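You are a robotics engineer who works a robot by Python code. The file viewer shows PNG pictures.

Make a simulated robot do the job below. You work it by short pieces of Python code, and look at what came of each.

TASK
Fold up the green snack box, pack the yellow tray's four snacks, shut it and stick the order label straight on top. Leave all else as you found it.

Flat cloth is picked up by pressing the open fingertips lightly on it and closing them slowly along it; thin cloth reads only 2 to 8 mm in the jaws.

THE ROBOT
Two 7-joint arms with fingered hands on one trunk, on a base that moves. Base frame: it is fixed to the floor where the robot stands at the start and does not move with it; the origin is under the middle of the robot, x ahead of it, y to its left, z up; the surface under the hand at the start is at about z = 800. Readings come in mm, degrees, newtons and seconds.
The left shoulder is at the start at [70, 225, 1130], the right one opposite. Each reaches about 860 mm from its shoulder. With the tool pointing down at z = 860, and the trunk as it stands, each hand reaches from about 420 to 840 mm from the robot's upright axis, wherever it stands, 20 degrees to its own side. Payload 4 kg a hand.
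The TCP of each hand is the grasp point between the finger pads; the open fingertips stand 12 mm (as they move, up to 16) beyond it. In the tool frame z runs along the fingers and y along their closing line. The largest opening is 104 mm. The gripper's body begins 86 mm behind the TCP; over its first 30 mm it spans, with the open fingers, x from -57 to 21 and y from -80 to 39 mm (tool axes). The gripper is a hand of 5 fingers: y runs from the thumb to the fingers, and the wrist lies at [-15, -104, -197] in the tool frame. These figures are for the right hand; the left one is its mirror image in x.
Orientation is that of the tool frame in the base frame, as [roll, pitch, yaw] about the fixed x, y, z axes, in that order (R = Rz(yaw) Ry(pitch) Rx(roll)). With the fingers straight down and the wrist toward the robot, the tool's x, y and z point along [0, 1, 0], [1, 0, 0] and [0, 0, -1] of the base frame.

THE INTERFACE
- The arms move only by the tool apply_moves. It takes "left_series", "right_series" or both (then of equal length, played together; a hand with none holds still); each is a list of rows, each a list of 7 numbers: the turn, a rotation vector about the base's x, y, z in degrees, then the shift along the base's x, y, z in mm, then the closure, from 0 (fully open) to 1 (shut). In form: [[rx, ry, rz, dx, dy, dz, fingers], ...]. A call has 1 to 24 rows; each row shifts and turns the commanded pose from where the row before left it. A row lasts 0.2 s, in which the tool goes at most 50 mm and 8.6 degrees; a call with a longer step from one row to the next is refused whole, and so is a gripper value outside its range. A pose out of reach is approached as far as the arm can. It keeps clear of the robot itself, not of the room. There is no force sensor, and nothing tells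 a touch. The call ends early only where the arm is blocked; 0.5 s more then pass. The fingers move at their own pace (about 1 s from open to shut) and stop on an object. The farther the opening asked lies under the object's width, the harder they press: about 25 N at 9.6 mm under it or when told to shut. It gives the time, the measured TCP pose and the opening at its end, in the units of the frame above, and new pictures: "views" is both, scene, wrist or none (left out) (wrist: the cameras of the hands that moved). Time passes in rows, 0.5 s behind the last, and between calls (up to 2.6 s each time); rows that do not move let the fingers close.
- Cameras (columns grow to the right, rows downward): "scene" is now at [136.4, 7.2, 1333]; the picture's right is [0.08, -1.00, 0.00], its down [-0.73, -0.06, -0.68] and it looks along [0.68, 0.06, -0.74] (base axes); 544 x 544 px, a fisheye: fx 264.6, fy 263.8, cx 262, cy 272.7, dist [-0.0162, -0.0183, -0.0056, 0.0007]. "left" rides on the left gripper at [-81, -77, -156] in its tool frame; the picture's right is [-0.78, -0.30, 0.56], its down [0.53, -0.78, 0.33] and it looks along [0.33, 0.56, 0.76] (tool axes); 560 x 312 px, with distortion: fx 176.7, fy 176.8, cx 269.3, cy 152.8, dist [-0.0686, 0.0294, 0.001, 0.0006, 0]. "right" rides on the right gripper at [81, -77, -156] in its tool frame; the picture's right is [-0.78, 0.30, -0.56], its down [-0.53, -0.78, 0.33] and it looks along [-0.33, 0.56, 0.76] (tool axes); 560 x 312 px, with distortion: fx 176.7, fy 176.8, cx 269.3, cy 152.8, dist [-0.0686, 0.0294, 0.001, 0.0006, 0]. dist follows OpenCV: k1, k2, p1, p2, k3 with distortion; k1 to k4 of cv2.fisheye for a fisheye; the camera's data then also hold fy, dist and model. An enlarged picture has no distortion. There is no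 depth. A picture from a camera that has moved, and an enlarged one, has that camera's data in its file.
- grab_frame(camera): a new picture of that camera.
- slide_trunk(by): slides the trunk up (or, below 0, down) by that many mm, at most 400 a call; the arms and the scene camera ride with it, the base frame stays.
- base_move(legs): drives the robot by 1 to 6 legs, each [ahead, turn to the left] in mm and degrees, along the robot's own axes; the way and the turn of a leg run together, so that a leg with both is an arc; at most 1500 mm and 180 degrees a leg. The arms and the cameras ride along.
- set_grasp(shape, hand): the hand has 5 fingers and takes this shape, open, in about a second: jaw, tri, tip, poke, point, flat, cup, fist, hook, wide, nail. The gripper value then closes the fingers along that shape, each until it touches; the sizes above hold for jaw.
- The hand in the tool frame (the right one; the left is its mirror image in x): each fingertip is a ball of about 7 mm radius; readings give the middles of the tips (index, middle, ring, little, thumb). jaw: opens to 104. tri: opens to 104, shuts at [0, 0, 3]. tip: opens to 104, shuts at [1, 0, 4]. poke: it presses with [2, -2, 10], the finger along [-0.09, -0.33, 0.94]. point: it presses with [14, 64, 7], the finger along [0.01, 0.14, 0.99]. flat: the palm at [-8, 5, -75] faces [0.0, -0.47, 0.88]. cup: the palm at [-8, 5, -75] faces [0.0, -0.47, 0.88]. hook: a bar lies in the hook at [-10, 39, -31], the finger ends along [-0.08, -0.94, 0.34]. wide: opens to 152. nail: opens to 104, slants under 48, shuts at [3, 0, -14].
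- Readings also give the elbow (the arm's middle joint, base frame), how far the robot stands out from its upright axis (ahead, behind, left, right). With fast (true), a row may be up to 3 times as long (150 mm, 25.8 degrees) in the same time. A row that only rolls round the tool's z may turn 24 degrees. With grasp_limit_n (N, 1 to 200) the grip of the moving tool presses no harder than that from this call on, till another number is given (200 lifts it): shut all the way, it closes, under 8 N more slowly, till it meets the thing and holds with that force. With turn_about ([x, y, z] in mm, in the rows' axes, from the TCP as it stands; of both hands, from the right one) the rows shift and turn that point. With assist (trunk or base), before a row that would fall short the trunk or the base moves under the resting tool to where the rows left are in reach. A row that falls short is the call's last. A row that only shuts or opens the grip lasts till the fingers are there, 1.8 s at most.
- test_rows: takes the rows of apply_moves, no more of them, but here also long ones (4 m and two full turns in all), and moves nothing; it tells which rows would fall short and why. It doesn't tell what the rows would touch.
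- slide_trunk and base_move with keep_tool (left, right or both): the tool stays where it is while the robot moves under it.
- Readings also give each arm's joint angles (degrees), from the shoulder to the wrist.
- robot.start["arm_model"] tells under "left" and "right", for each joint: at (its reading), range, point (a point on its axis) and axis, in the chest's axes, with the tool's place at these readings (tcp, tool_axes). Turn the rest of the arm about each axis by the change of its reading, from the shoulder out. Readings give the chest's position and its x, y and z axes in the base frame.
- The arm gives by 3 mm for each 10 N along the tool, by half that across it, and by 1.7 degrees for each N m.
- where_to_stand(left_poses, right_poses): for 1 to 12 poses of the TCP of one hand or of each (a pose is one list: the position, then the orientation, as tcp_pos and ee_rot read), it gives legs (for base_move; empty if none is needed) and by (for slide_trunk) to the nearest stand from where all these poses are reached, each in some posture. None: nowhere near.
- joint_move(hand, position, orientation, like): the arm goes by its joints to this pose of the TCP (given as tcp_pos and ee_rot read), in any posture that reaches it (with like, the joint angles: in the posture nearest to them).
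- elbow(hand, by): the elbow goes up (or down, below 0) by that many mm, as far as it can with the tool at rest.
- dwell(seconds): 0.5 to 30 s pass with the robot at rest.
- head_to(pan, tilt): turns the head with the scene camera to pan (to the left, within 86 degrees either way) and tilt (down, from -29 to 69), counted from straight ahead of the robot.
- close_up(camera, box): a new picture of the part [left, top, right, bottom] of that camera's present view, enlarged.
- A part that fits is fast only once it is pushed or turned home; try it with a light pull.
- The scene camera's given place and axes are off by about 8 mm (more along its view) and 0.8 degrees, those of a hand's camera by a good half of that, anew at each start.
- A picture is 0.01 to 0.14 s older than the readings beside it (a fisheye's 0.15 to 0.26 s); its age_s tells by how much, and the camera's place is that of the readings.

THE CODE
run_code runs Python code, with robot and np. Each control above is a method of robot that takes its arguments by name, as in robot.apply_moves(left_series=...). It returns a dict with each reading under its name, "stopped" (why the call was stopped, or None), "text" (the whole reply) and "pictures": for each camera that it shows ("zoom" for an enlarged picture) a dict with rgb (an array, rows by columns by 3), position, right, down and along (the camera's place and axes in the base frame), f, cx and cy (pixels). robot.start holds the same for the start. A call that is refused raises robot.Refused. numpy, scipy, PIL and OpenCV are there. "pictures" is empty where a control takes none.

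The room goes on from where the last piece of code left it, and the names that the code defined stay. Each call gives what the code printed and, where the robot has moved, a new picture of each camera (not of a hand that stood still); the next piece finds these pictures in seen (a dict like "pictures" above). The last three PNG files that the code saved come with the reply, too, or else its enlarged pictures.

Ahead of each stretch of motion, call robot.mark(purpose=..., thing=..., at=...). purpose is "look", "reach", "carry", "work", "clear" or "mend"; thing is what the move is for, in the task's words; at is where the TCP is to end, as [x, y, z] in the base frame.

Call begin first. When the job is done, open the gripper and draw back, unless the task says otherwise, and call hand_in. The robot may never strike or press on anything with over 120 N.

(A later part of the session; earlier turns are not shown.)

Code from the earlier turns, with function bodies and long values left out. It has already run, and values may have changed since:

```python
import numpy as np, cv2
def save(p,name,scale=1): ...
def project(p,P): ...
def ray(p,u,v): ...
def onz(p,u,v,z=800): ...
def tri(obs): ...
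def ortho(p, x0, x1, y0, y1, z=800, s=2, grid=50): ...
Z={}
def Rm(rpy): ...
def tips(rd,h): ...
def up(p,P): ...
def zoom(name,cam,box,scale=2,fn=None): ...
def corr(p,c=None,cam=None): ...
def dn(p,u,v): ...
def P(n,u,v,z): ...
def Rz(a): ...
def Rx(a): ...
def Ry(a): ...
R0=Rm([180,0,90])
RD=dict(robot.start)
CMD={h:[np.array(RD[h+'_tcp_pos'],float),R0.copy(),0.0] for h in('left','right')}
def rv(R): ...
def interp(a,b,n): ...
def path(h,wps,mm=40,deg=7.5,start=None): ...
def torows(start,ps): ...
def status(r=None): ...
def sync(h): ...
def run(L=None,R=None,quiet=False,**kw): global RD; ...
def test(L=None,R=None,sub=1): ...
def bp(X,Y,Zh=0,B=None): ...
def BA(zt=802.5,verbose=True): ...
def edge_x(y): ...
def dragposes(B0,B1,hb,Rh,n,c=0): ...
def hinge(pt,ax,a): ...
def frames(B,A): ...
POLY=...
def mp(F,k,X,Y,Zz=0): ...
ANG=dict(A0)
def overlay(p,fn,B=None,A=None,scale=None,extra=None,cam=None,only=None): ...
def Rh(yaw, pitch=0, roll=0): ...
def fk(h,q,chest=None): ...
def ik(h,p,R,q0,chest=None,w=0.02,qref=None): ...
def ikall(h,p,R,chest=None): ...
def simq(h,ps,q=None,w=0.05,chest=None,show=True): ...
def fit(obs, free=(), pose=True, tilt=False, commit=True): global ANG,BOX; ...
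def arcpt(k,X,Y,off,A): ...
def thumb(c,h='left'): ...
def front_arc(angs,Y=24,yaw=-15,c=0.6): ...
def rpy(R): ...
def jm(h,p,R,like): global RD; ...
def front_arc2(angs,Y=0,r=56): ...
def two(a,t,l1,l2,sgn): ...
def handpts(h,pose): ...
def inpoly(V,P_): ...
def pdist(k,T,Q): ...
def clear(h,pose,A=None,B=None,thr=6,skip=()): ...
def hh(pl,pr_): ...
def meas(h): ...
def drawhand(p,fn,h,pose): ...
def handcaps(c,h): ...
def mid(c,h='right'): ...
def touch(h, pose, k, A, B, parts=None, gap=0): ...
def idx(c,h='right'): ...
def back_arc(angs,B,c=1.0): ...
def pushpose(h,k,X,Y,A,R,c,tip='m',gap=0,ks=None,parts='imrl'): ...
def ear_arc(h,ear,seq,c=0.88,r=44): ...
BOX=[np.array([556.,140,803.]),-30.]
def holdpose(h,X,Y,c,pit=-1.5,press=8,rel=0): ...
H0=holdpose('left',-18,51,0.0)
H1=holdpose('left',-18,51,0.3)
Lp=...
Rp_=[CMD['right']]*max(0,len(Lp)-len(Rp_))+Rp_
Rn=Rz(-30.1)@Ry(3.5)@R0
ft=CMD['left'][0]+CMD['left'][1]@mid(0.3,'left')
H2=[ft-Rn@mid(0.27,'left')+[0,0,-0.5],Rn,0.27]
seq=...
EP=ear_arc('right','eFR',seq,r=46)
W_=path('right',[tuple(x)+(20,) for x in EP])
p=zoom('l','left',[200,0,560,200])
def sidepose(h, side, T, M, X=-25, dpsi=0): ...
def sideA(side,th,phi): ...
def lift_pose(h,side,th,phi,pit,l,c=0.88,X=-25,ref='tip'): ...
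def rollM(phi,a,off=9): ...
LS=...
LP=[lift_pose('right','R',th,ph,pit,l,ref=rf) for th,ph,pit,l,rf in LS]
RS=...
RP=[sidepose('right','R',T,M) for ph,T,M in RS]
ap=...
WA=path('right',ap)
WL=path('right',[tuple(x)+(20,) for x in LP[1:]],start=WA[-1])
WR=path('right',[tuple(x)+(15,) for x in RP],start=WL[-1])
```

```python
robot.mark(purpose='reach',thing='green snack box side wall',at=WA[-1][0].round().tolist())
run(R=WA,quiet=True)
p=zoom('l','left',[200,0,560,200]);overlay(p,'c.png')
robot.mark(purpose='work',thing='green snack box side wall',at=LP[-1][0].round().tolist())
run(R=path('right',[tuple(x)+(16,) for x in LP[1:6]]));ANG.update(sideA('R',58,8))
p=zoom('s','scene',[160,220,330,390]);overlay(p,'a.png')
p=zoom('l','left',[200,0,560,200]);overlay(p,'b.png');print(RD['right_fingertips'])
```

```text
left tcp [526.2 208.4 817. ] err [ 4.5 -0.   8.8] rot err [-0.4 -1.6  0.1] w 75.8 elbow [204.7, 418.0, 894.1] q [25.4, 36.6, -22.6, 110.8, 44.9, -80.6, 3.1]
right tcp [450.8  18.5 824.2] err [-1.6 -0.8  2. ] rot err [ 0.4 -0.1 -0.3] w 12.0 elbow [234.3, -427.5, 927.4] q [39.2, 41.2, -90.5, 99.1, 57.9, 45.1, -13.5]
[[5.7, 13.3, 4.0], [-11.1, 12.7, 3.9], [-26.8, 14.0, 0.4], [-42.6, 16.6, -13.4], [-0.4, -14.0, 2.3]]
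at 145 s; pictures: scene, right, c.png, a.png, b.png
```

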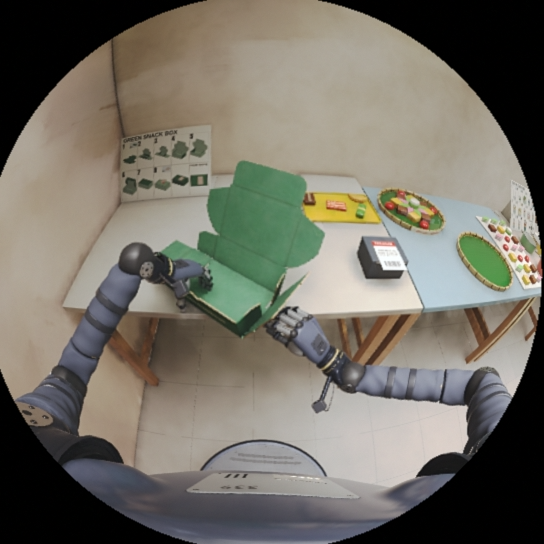

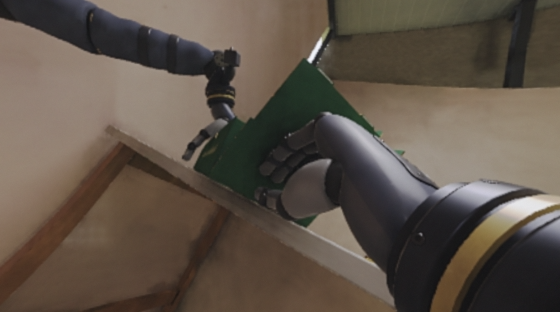

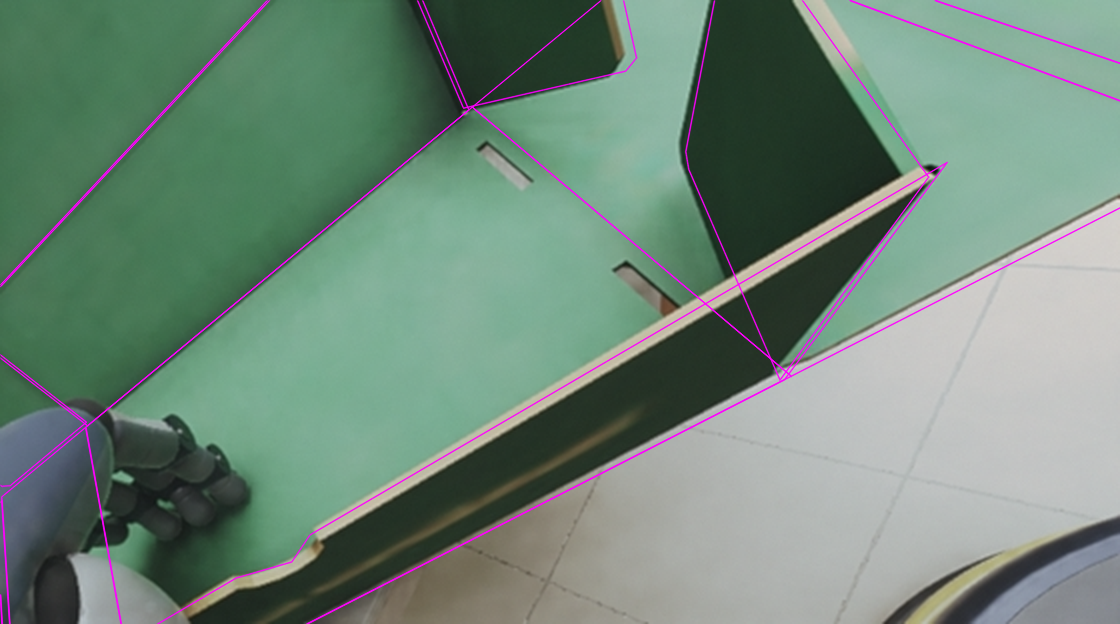

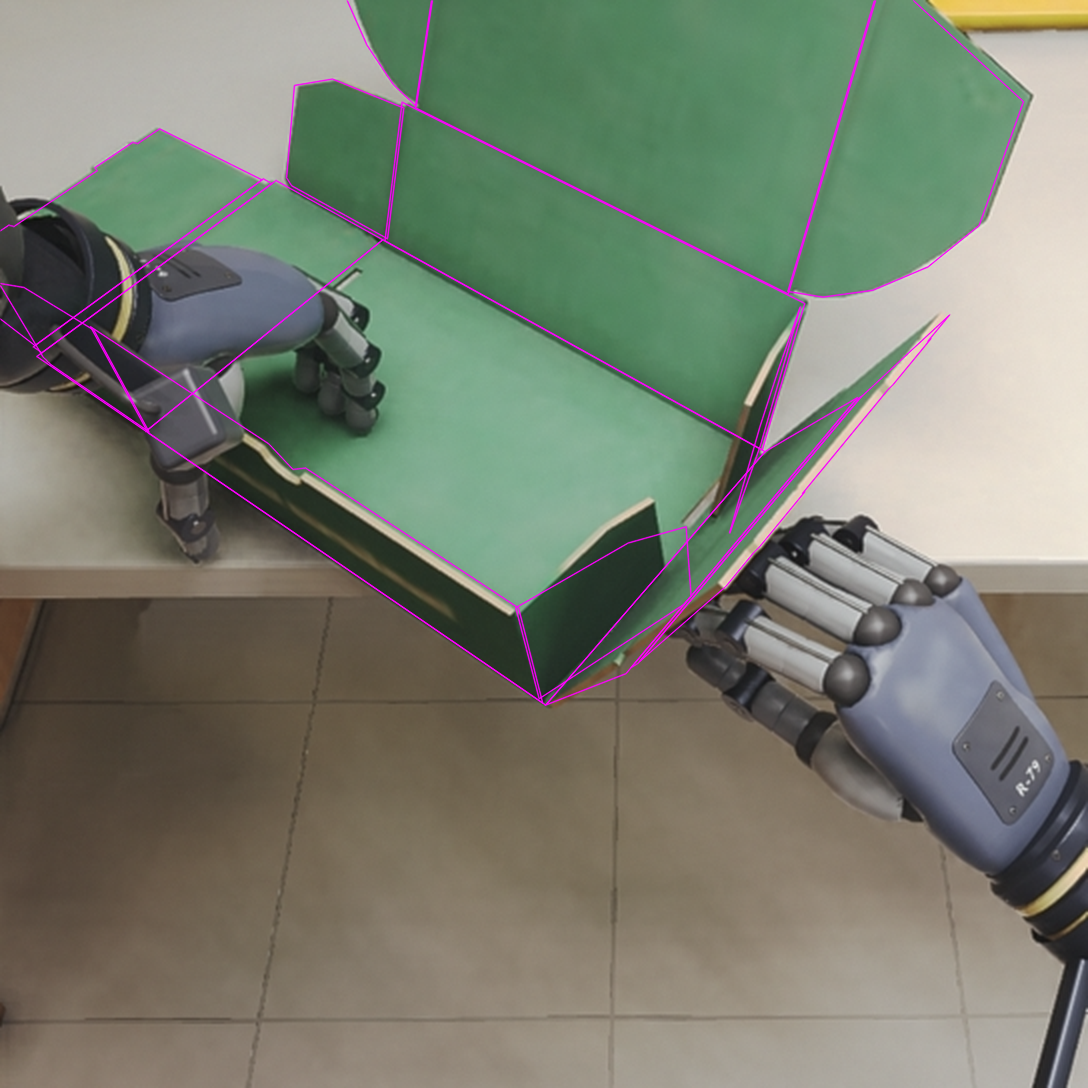

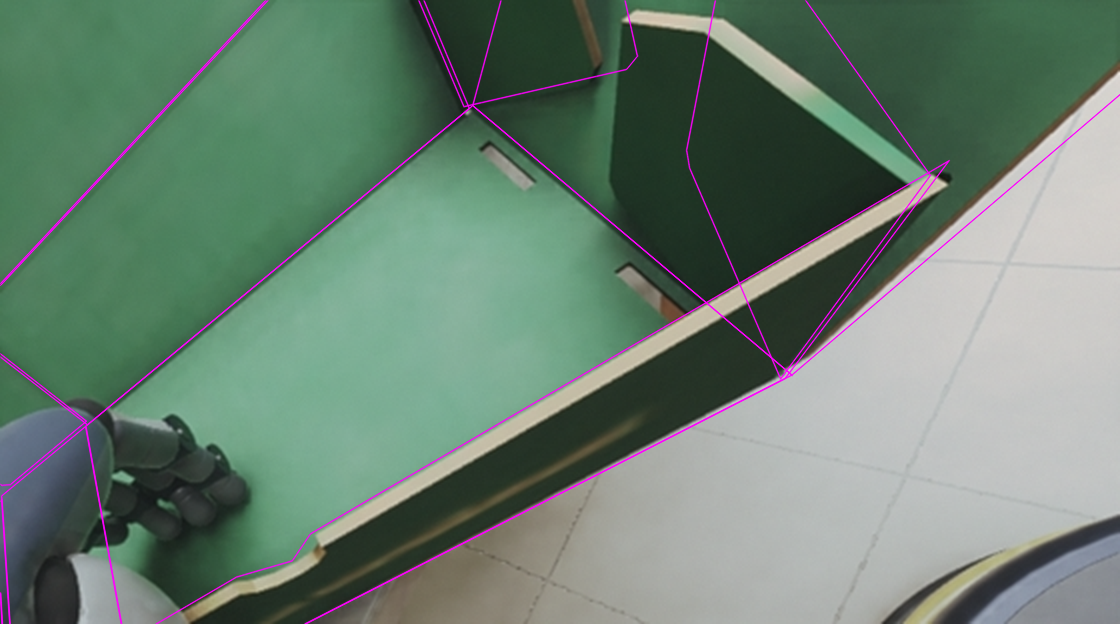

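```python
import inspect
status()
print(BOX, ANG)
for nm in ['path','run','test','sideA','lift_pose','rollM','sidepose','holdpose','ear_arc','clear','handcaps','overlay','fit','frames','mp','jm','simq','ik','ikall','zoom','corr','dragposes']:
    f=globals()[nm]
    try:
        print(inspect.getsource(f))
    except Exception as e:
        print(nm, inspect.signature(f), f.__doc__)
print('LS',LS)
print('RS',RS)
for x in LP: print('LP',np.round(x[0],1),np.round(rpy(x[1]),1),x[2])
for x in RP: print('RP',np.round(x[0],1),np.round(rpy(x[1]),1),x[2])
```

```text
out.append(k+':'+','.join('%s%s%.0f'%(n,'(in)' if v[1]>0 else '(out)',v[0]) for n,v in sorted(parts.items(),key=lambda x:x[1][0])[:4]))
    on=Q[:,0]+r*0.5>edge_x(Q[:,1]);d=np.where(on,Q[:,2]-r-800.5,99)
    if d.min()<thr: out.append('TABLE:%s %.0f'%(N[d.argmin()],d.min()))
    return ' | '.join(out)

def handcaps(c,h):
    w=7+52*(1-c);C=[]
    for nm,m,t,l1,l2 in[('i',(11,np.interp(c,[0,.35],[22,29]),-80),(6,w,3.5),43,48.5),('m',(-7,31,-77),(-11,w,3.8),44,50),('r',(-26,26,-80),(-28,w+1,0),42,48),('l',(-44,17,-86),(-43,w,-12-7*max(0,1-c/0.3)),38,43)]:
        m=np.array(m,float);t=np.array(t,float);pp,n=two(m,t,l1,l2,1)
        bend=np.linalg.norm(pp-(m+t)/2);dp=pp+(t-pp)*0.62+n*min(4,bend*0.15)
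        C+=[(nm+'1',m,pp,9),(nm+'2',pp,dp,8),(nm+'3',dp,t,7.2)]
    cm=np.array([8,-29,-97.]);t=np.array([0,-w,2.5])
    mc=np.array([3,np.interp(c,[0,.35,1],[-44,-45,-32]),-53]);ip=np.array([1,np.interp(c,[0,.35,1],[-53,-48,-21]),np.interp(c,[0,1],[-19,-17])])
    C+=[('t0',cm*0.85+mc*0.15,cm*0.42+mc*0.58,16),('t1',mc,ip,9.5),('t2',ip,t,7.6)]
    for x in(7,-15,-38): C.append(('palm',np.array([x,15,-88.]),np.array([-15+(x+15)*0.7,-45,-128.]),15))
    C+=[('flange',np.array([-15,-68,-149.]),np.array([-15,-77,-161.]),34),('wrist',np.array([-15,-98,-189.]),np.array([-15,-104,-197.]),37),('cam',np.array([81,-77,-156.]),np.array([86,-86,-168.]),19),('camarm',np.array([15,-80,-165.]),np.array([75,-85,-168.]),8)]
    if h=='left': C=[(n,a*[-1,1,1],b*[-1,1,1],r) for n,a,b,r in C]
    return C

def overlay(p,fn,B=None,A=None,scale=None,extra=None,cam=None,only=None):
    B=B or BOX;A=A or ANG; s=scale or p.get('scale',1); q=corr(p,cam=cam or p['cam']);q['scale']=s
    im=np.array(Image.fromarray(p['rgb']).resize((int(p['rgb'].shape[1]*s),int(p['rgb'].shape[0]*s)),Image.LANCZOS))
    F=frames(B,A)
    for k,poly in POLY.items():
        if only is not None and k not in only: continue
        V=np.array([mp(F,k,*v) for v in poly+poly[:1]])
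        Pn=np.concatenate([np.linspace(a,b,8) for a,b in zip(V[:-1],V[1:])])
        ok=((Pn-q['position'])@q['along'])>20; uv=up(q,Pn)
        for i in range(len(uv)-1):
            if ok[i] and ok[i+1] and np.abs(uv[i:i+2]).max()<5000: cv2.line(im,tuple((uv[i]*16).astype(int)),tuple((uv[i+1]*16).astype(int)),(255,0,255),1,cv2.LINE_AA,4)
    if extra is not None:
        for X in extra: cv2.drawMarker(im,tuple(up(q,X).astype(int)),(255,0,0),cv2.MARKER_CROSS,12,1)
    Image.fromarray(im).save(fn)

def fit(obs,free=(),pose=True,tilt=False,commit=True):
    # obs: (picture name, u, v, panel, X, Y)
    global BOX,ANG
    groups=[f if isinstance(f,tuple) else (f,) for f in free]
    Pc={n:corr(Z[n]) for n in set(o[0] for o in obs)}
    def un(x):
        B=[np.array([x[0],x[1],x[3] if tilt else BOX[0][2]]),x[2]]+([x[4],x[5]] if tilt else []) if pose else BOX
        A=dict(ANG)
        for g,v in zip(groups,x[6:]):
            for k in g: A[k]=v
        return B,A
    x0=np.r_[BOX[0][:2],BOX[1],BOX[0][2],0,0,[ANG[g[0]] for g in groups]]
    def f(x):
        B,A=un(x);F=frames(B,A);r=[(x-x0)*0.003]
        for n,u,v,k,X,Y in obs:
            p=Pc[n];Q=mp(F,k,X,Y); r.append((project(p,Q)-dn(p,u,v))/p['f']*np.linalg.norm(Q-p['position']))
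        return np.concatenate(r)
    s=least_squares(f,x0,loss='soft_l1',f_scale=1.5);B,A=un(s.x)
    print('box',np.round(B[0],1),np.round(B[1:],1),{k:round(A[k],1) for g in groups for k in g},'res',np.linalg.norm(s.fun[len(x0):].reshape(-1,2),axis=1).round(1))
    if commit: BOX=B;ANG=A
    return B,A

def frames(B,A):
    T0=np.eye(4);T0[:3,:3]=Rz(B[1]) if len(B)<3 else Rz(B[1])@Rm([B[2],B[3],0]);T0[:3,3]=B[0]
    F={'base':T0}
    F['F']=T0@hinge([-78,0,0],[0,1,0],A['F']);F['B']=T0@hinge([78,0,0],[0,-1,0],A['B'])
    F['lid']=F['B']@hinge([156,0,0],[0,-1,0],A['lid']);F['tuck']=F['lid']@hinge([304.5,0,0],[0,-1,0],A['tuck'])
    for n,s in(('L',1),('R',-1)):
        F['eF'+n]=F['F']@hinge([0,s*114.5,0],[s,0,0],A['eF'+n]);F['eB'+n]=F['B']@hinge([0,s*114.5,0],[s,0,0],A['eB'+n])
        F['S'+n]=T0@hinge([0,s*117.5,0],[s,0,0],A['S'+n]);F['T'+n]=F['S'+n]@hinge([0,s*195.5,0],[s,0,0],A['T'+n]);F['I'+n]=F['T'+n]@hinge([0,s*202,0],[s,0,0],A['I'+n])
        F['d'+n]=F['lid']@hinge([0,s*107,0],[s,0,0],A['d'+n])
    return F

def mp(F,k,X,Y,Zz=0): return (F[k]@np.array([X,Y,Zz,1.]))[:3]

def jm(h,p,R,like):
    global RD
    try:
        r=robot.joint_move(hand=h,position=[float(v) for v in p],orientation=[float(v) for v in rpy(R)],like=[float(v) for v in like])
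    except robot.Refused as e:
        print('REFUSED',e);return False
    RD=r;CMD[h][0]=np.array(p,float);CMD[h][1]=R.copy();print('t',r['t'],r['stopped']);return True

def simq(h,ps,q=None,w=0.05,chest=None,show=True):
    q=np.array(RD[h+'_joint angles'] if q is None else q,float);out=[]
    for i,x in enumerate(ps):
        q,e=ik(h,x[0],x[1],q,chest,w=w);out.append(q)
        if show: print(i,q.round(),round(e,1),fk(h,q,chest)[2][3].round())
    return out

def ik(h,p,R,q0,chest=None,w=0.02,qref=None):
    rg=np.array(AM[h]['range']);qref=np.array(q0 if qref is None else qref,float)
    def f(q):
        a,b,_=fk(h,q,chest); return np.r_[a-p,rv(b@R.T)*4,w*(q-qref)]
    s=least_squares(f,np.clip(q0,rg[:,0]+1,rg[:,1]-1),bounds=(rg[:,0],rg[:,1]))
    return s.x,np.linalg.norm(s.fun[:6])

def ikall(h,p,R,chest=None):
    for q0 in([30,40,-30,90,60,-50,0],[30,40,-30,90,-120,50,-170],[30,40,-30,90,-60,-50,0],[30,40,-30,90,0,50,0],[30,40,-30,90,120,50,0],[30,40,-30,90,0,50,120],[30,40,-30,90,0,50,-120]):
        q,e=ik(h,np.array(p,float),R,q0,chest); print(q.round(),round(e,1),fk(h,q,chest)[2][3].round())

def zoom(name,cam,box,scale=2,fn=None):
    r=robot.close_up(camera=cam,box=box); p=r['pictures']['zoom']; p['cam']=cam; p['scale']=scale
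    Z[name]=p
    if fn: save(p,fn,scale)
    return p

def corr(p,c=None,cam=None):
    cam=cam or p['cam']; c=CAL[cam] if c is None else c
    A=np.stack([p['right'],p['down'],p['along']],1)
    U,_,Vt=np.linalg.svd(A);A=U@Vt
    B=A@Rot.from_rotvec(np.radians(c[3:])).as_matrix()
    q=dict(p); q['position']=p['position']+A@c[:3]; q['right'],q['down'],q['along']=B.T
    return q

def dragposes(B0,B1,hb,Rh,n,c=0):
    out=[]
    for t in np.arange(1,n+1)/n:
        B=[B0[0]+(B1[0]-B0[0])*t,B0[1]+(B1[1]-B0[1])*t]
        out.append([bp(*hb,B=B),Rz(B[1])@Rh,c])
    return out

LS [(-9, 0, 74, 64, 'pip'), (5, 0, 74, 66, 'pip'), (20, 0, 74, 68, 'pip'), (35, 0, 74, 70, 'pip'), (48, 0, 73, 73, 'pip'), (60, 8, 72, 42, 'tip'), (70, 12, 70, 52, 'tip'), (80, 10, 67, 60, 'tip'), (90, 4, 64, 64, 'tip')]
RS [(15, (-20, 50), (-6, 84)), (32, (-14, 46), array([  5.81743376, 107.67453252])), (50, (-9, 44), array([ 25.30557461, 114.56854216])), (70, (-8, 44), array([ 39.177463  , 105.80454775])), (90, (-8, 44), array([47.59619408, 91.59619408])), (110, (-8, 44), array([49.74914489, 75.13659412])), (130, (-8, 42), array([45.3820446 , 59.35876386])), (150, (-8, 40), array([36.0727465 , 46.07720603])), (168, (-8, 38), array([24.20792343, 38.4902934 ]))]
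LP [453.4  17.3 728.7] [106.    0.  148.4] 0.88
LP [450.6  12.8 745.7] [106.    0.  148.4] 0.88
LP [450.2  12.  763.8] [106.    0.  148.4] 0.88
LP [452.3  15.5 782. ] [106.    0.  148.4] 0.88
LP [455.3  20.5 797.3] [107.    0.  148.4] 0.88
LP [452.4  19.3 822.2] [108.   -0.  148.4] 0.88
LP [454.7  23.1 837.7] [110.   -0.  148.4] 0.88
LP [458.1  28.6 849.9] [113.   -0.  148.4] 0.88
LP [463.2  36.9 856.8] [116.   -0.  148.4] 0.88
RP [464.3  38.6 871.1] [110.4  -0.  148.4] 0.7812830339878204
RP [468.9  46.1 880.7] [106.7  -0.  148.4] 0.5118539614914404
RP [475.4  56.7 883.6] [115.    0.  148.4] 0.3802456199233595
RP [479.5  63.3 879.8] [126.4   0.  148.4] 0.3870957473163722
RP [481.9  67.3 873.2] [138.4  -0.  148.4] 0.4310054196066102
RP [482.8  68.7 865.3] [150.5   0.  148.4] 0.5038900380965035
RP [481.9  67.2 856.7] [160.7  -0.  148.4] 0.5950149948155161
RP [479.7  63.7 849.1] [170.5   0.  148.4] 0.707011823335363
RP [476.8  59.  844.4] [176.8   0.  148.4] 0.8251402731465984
at 145 s; pictures: none, as the robot has not moved
```

```python
status()
print(BOX, ANG)
```

```text
left tcp [526.2 208.4 817. ] err [ 4.5 -0.   8.8] rot err [-0.4 -1.6  0.1] w 75.8 elbow [204.7, 418.0, 894.1] q [25.4, 36.6, -22.6, 110.8, 44.9, -80.6, 3.1]
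right tcp [450.8  18.5 824.2] err [-1.6 -0.8  2. ] rot err [ 0.4 -0.1 -0.3] w 12.0 elbow [234.3, -427.5, 927.4] q [39.2, 41.2, -90.5, 99.1, 57.9, 45.1, -13.5]
[array([555.53908953, 139.13673078, 803.        ]), np.float64(-31.628907213589336)] {'F': np.float64(85.49360661173172), 'B': np.float64(69.83176133929119), 'eFL': 0, 'eFR': 71, 'eBL': 0, 'eBR': np.float64(69.49610953432502), 'SL': 0, 'SR': 58, 'TL': 0, 'TR': 4.0, 'IL': 0, 'IR': 4.0, 'lid': np.float64(-1.9115582349300626), 'dL': 0, 'dR': 0, 'tuck': np.float64(0.0)}
at 145 s; pictures: none, as the robot has not moved
```

```python
zoom('s','scene',[100,150,400,450],2,'s.png')
zoom('l','left',[0,0,560,312],2,'l.png')
zoom('r','right',[0,0,560,312],2,'r.png')
print(Z['s']['rgb'].shape,Z['l']['rgb'].shape)
```

```text
(544, 544, 3) (312, 560, 3)
at 145 s; pictures: s.png, l.png, r.png
```

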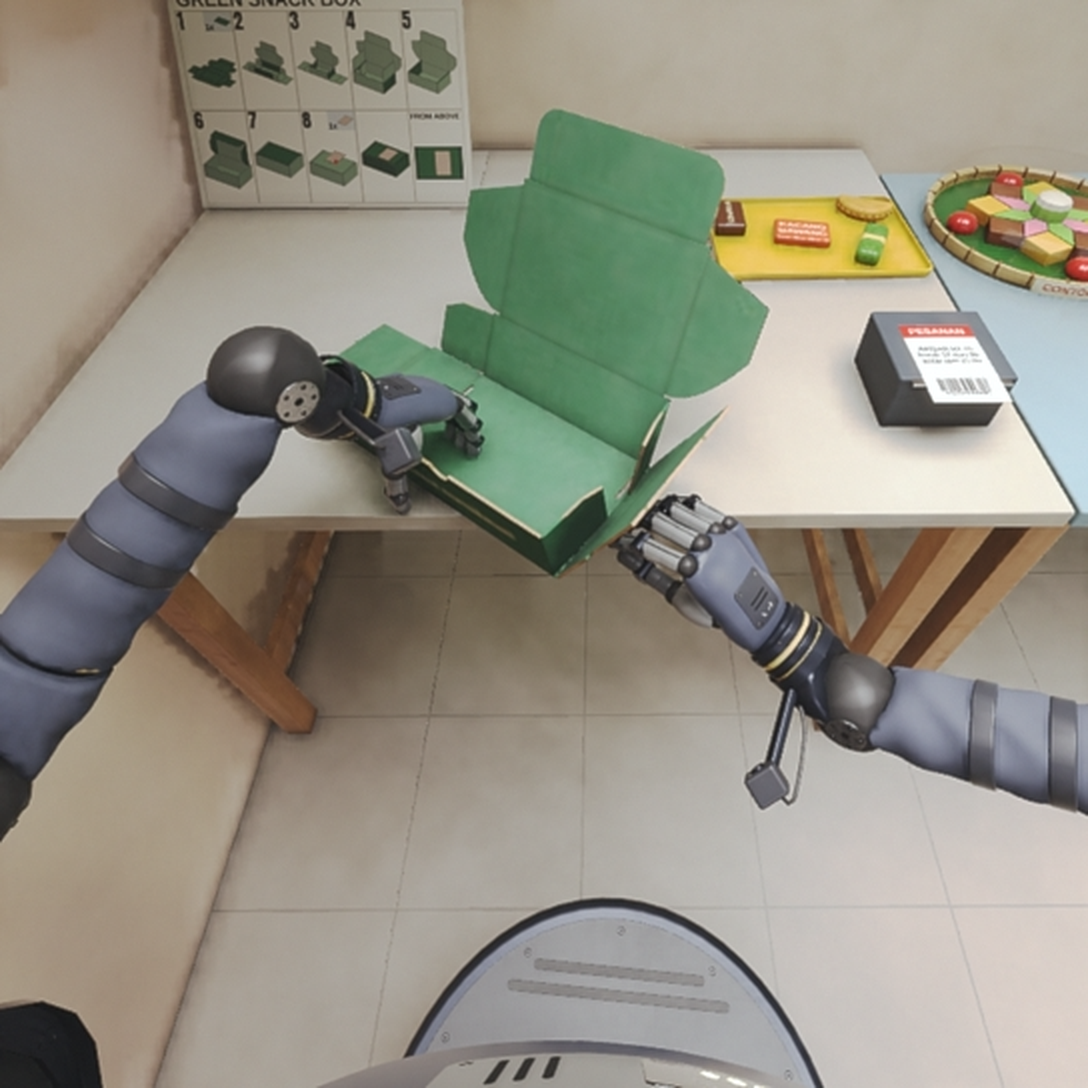

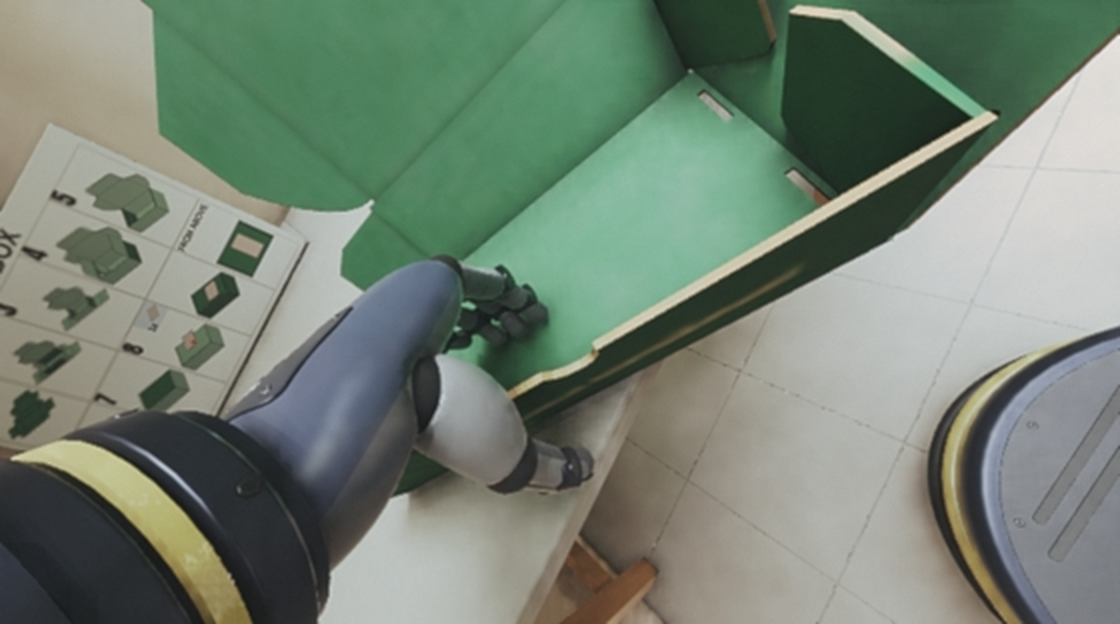

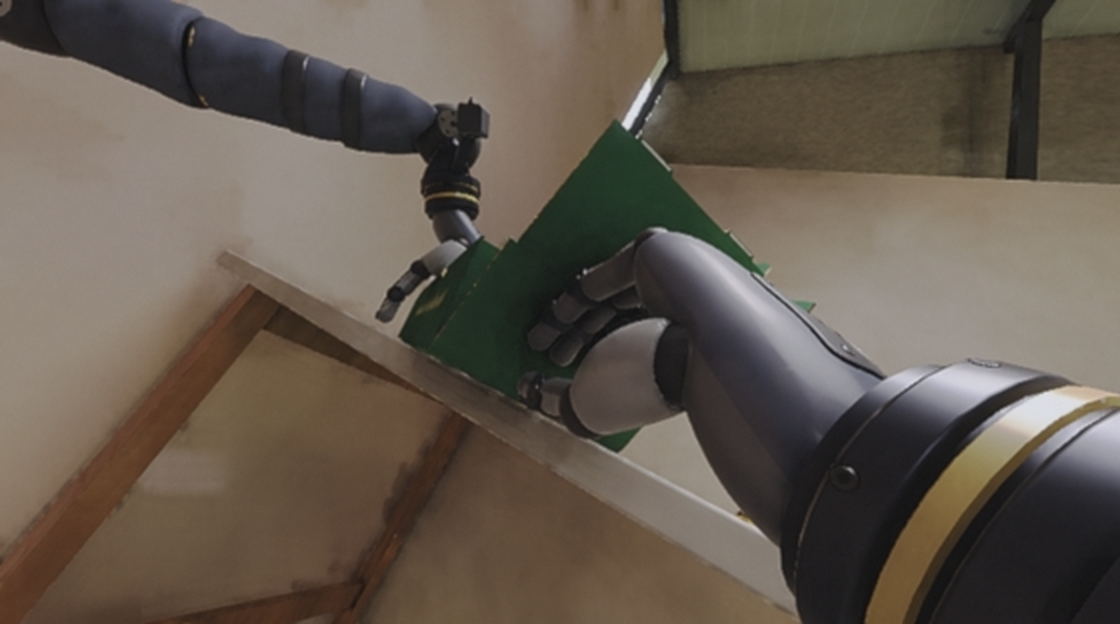

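```python
robot.mark(purpose='work',thing='green snack box: right side wall',at=[float(v) for v in LP[-1][0]])
ps=path('right',[tuple(x)+(16,) for x in LP[6:]])
run(R=ps)
ANG.update(sideA('R',90,4))
zoom('s','scene',[200,150,400,350],2,'s.png')
zoom('l','left',[280,0,560,156],2,'l.png')
```

```text
left tcp [523.9 207.6 817.2] err [ 2.2 -0.8  9. ] rot err [-0.3 -1.5 -0. ] w 73.7 elbow [204.6, 412.0, 893.7] q [25.5, 36.6, -22.7, 110.7, 44.9, -80.7, 3.0]
right tcp [462.   36.2 858.7] err [-1.2 -0.7  1.9] rot err [ 0.1 -0.1 -0.2] w 12.0 elbow [239.6, -433.4, 935.4] q [40.5, 42.7, -83.2, 108.4, 70.2, 26.8, -23.3]
at 146 s; pictures: scene, right, s.png, l.png
```

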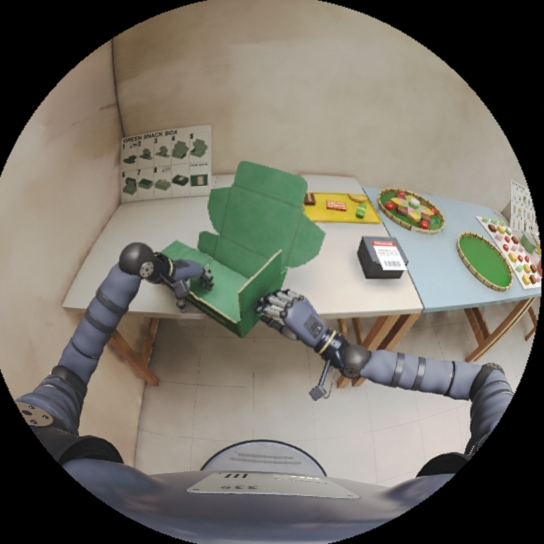

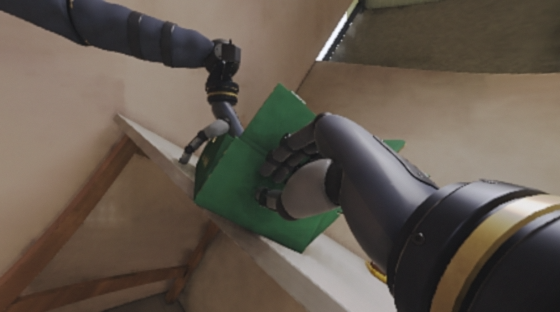

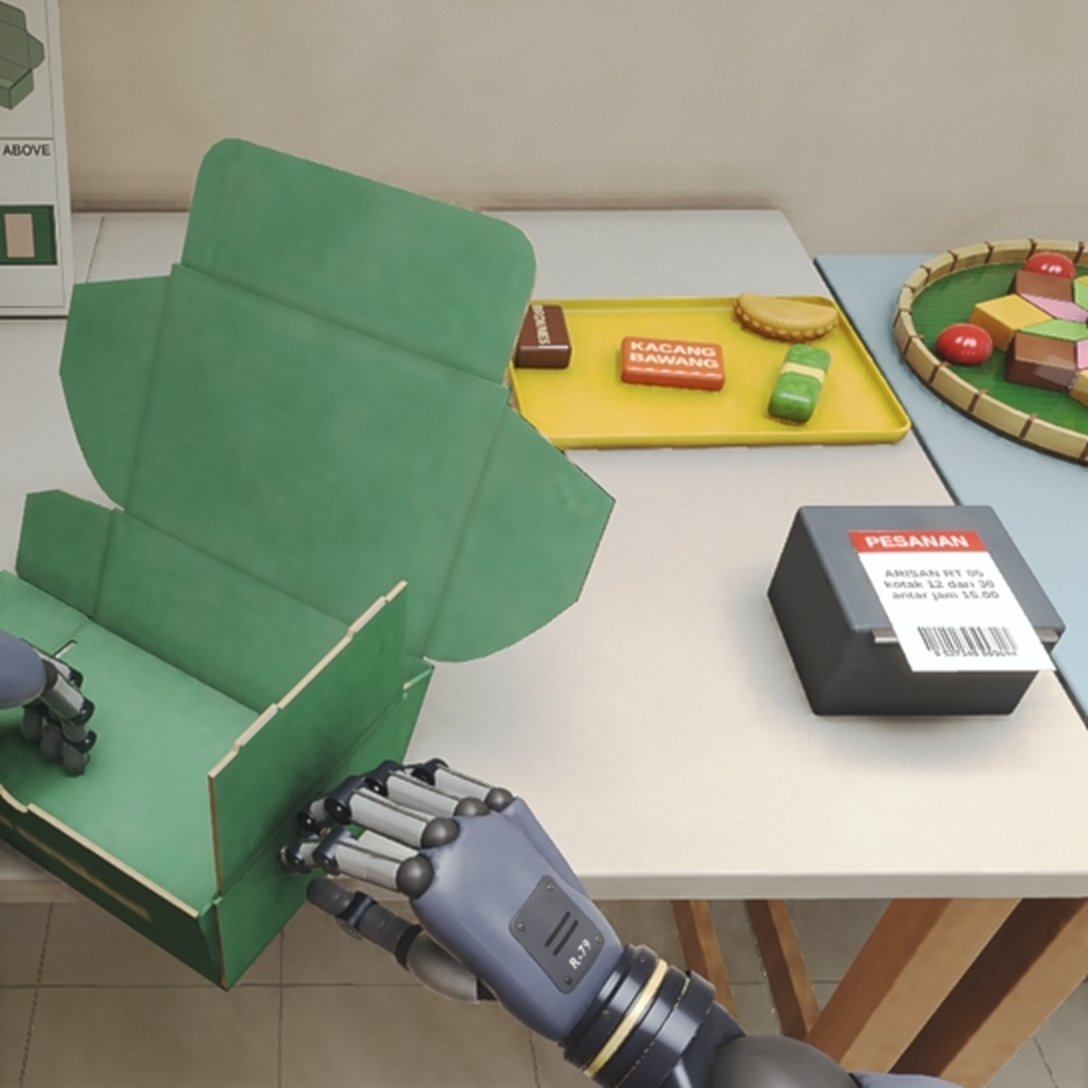

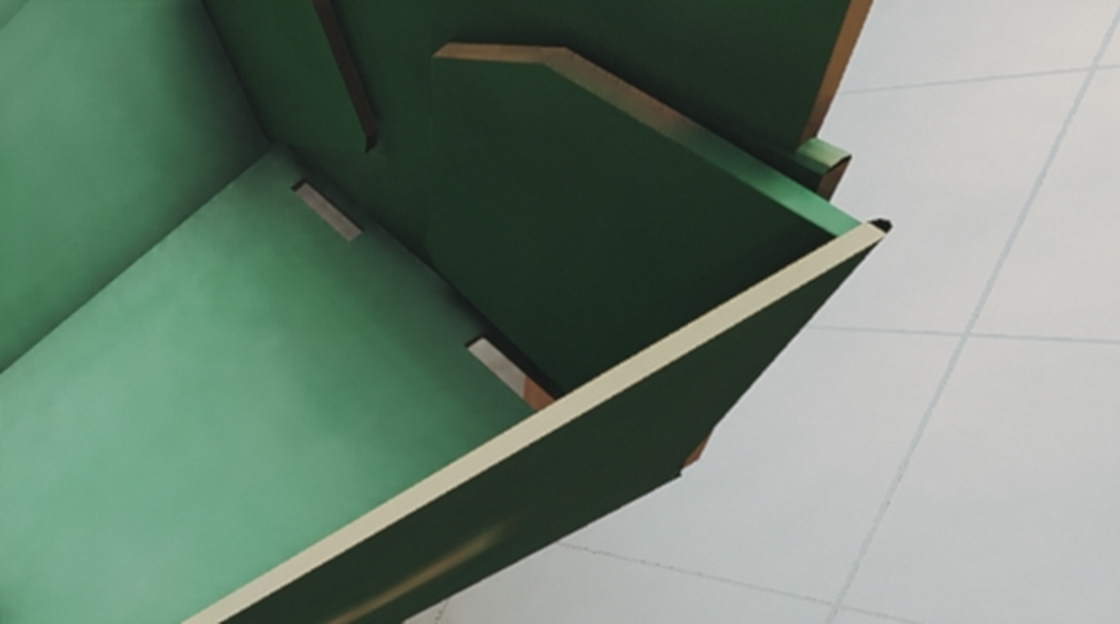

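```python
ANG.update(eFR=90,eBR=90)
overlay(Z['s'],'s.png')
overlay(Z['l'],'l.png')
zoom('l2','left',[200,0,560,200],2)
overlay(Z['l2'],'l2.png')
for x,s in zip(RP,RS):
    print(s[0],clear('right',x,sideA('R',90,s[0]),thr=4))
simq('right',RP)
print(POLY['eBR'],POLY['eFR'],POLY['IR'],POLY['TR'],POLY['SR'])
```

```text
15 SR:m3(out)-0,i3(out)0,r3(out)4 | TR:m3(out)-2,i3(out)-2,r3(out)1 | IR:m3(out)-2,i3(out)-2,r3(out)1
32 IR:m3(out)0,i3(out)0
50 eFR:t2(out)3 | SR:t2(out)-0 | IR:m3(out)0,i3(out)0
70 eFR:t2(out)2 | SR:t2(out)-1 | IR:m3(out)0,i3(out)0,r3(out)4
90 eFR:t2(out)2 | SR:t2(out)-1 | IR:m3(out)0,i3(out)0,r3(out)4
110 eFR:t2(out)2 | SR:t2(out)-1 | IR:m3(out)0,i3(out)0,r3(out)3
130 eFR:t2(out)2 | SR:t2(out)-1 | IR:m3(out)0,i3(out)0,r3(out)3
150 eFR:t2(out)2 | SR:t2(out)-1 | IR:m3(out)0,i3(out)0,r3(out)2
168 eFR:t2(out)2 | SR:t2(out)-1 | IR:m3(out)0,i3(out)0,r3(out)2,l3(out)3
0 [ 41.  42. -85. 107.  66.  33. -19.] 0.0 [ 242. -429.  934.]
1 [ 42.  39. -85. 104.  64.  37. -18.] 0.0 [ 248. -420.  930.]
2 [ 41.  39. -80. 109.  76.  23. -28.] 0.1 [ 248. -420.  930.]
3 [ 59.  40. -95. 113. 115.  23. -55.] 0.2 [ 295. -422.  989.]
4 [  79.   36. -112.  115.  143.   27.  -66.] 0.1 [ 341. -403. 1068.]
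5 [  95.   28. -124.  115.  163.   27.  -69.] 0.1 [ 368. -365. 1145.]
6 [ 112.   14. -139.  113.  164.   25.  -48.] 0.1 [ 375. -290. 1235.]
7 [ 120.    2. -147.  109.  164.   18.  -34.] 0.0 [ 362. -227. 1281.]
8 [ 121.    1. -147.  106.  164.    9.  -32.] 9.2 [ 360. -218. 1286.]
[(80, -114.5), (80, -184), (83, -188), (136, -188), (149.5, -162.5), (153, -114.5)] [(-80, -114.5), (-80, -184), (-83, -188), (-136, -188), (-149.5, -162.5), (-153, -114.5)] [(-74, -202), (-70.5, -279.5), (-55, -279.5), (-54, -282.5), (-28, -282.5), (-27, -279.5), (27, -279.5), (28, -282.5), (54, -282.5), (55, -279.5), (70.5, -279.5), (74, -202)] [(-75, -195.5), (-75, -202), (75, -202), (75, -195.5)] [(-78, -117.5), (-78, -195.5), (78, -195.5), (78, -117.5)]
at 146 s; pictures: s.png, l.png, l2.png
```

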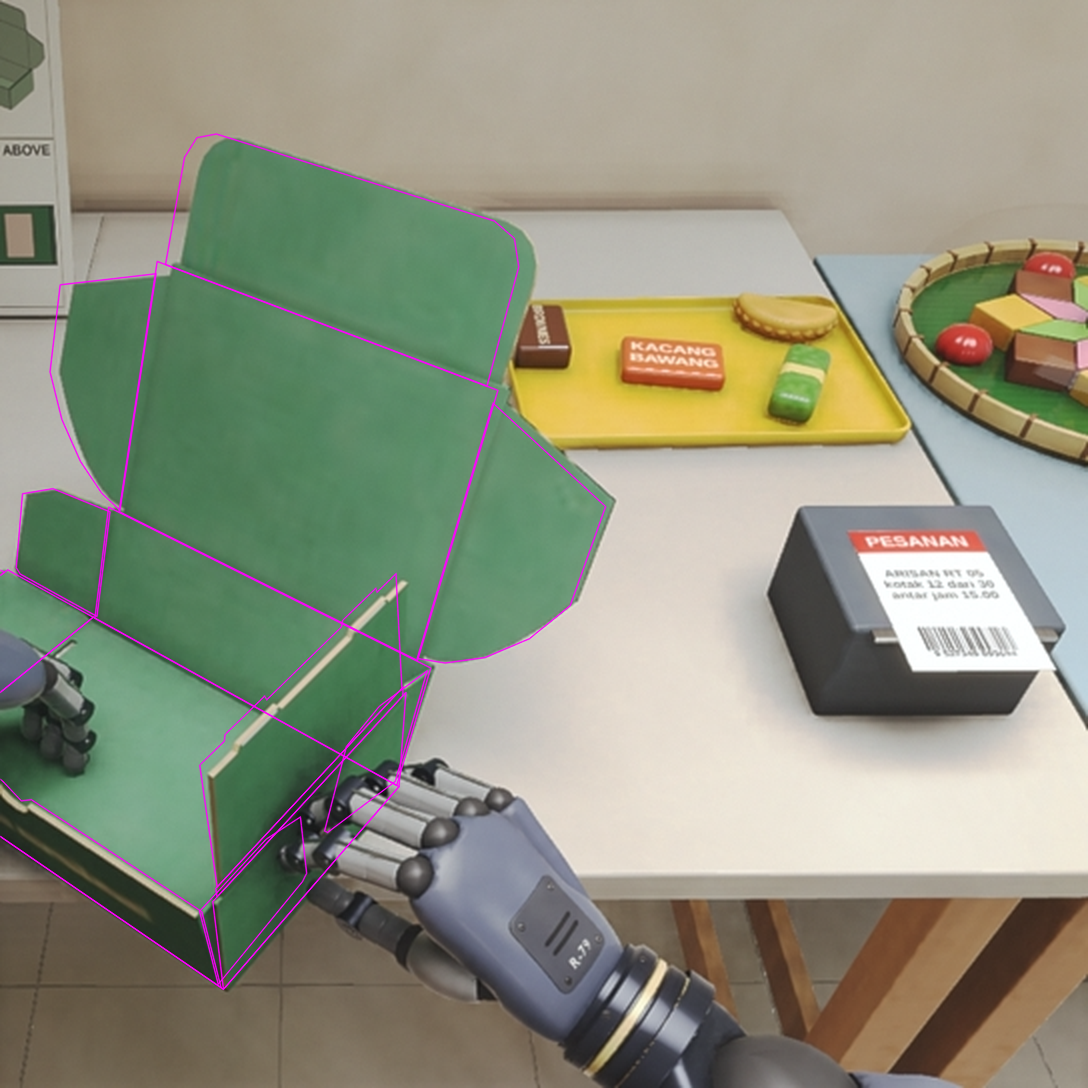

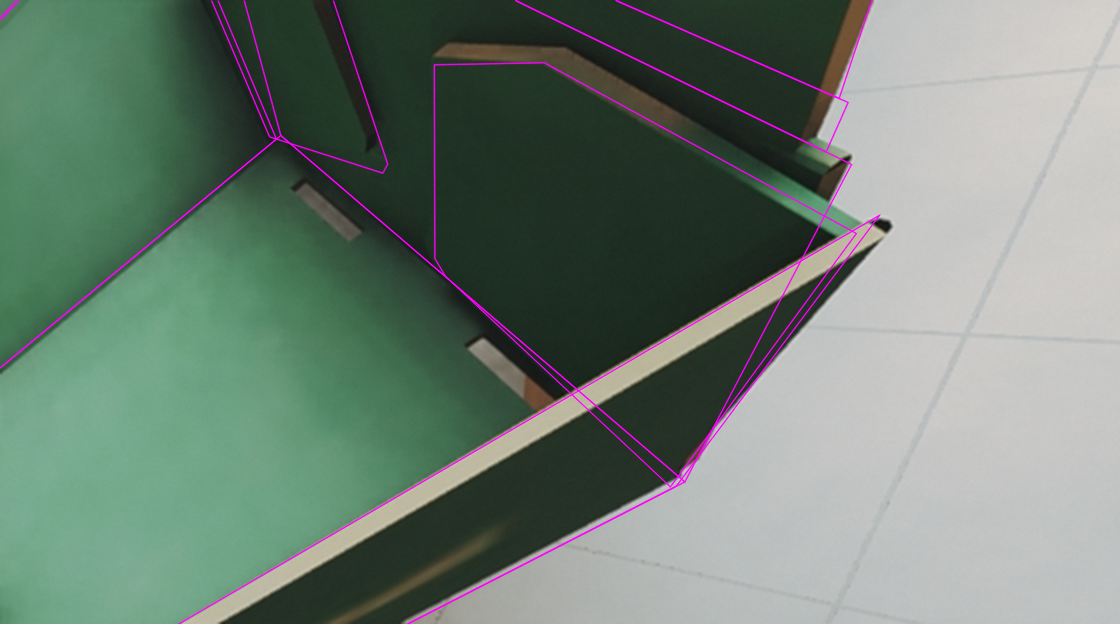

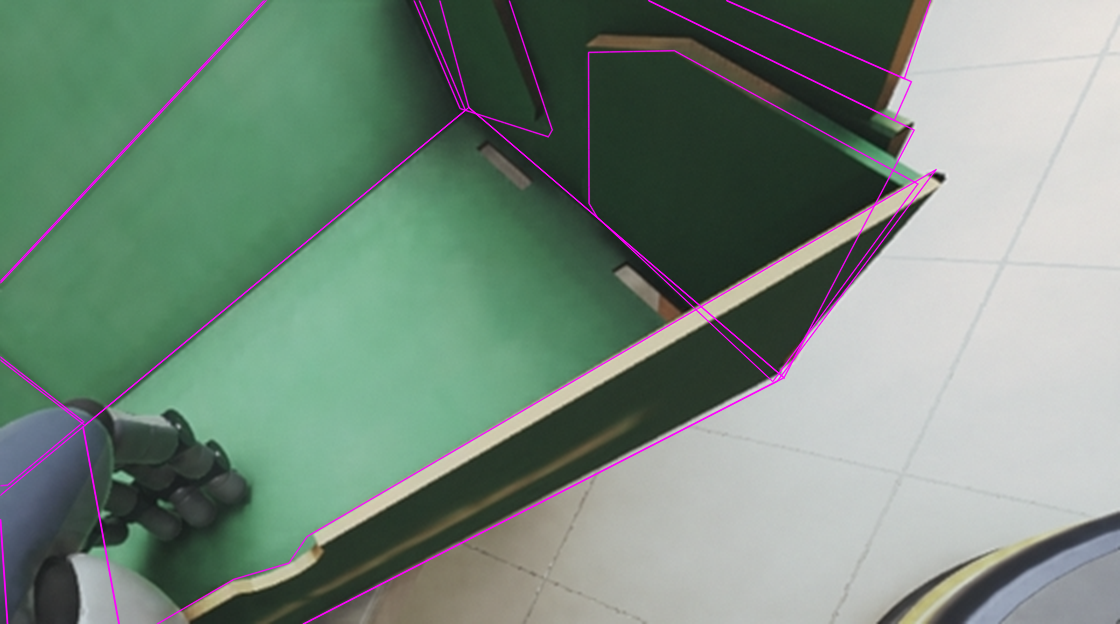

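```python
zoom('l3','left',[455,10,525,70],2,'l.png')
zoom('s3','scene',[228,240,298,320],2,'s.png')
overlay(Z['l3'],'l2.png')
```

```text
at 146 s; pictures: l.png, s.png, l2.png
```

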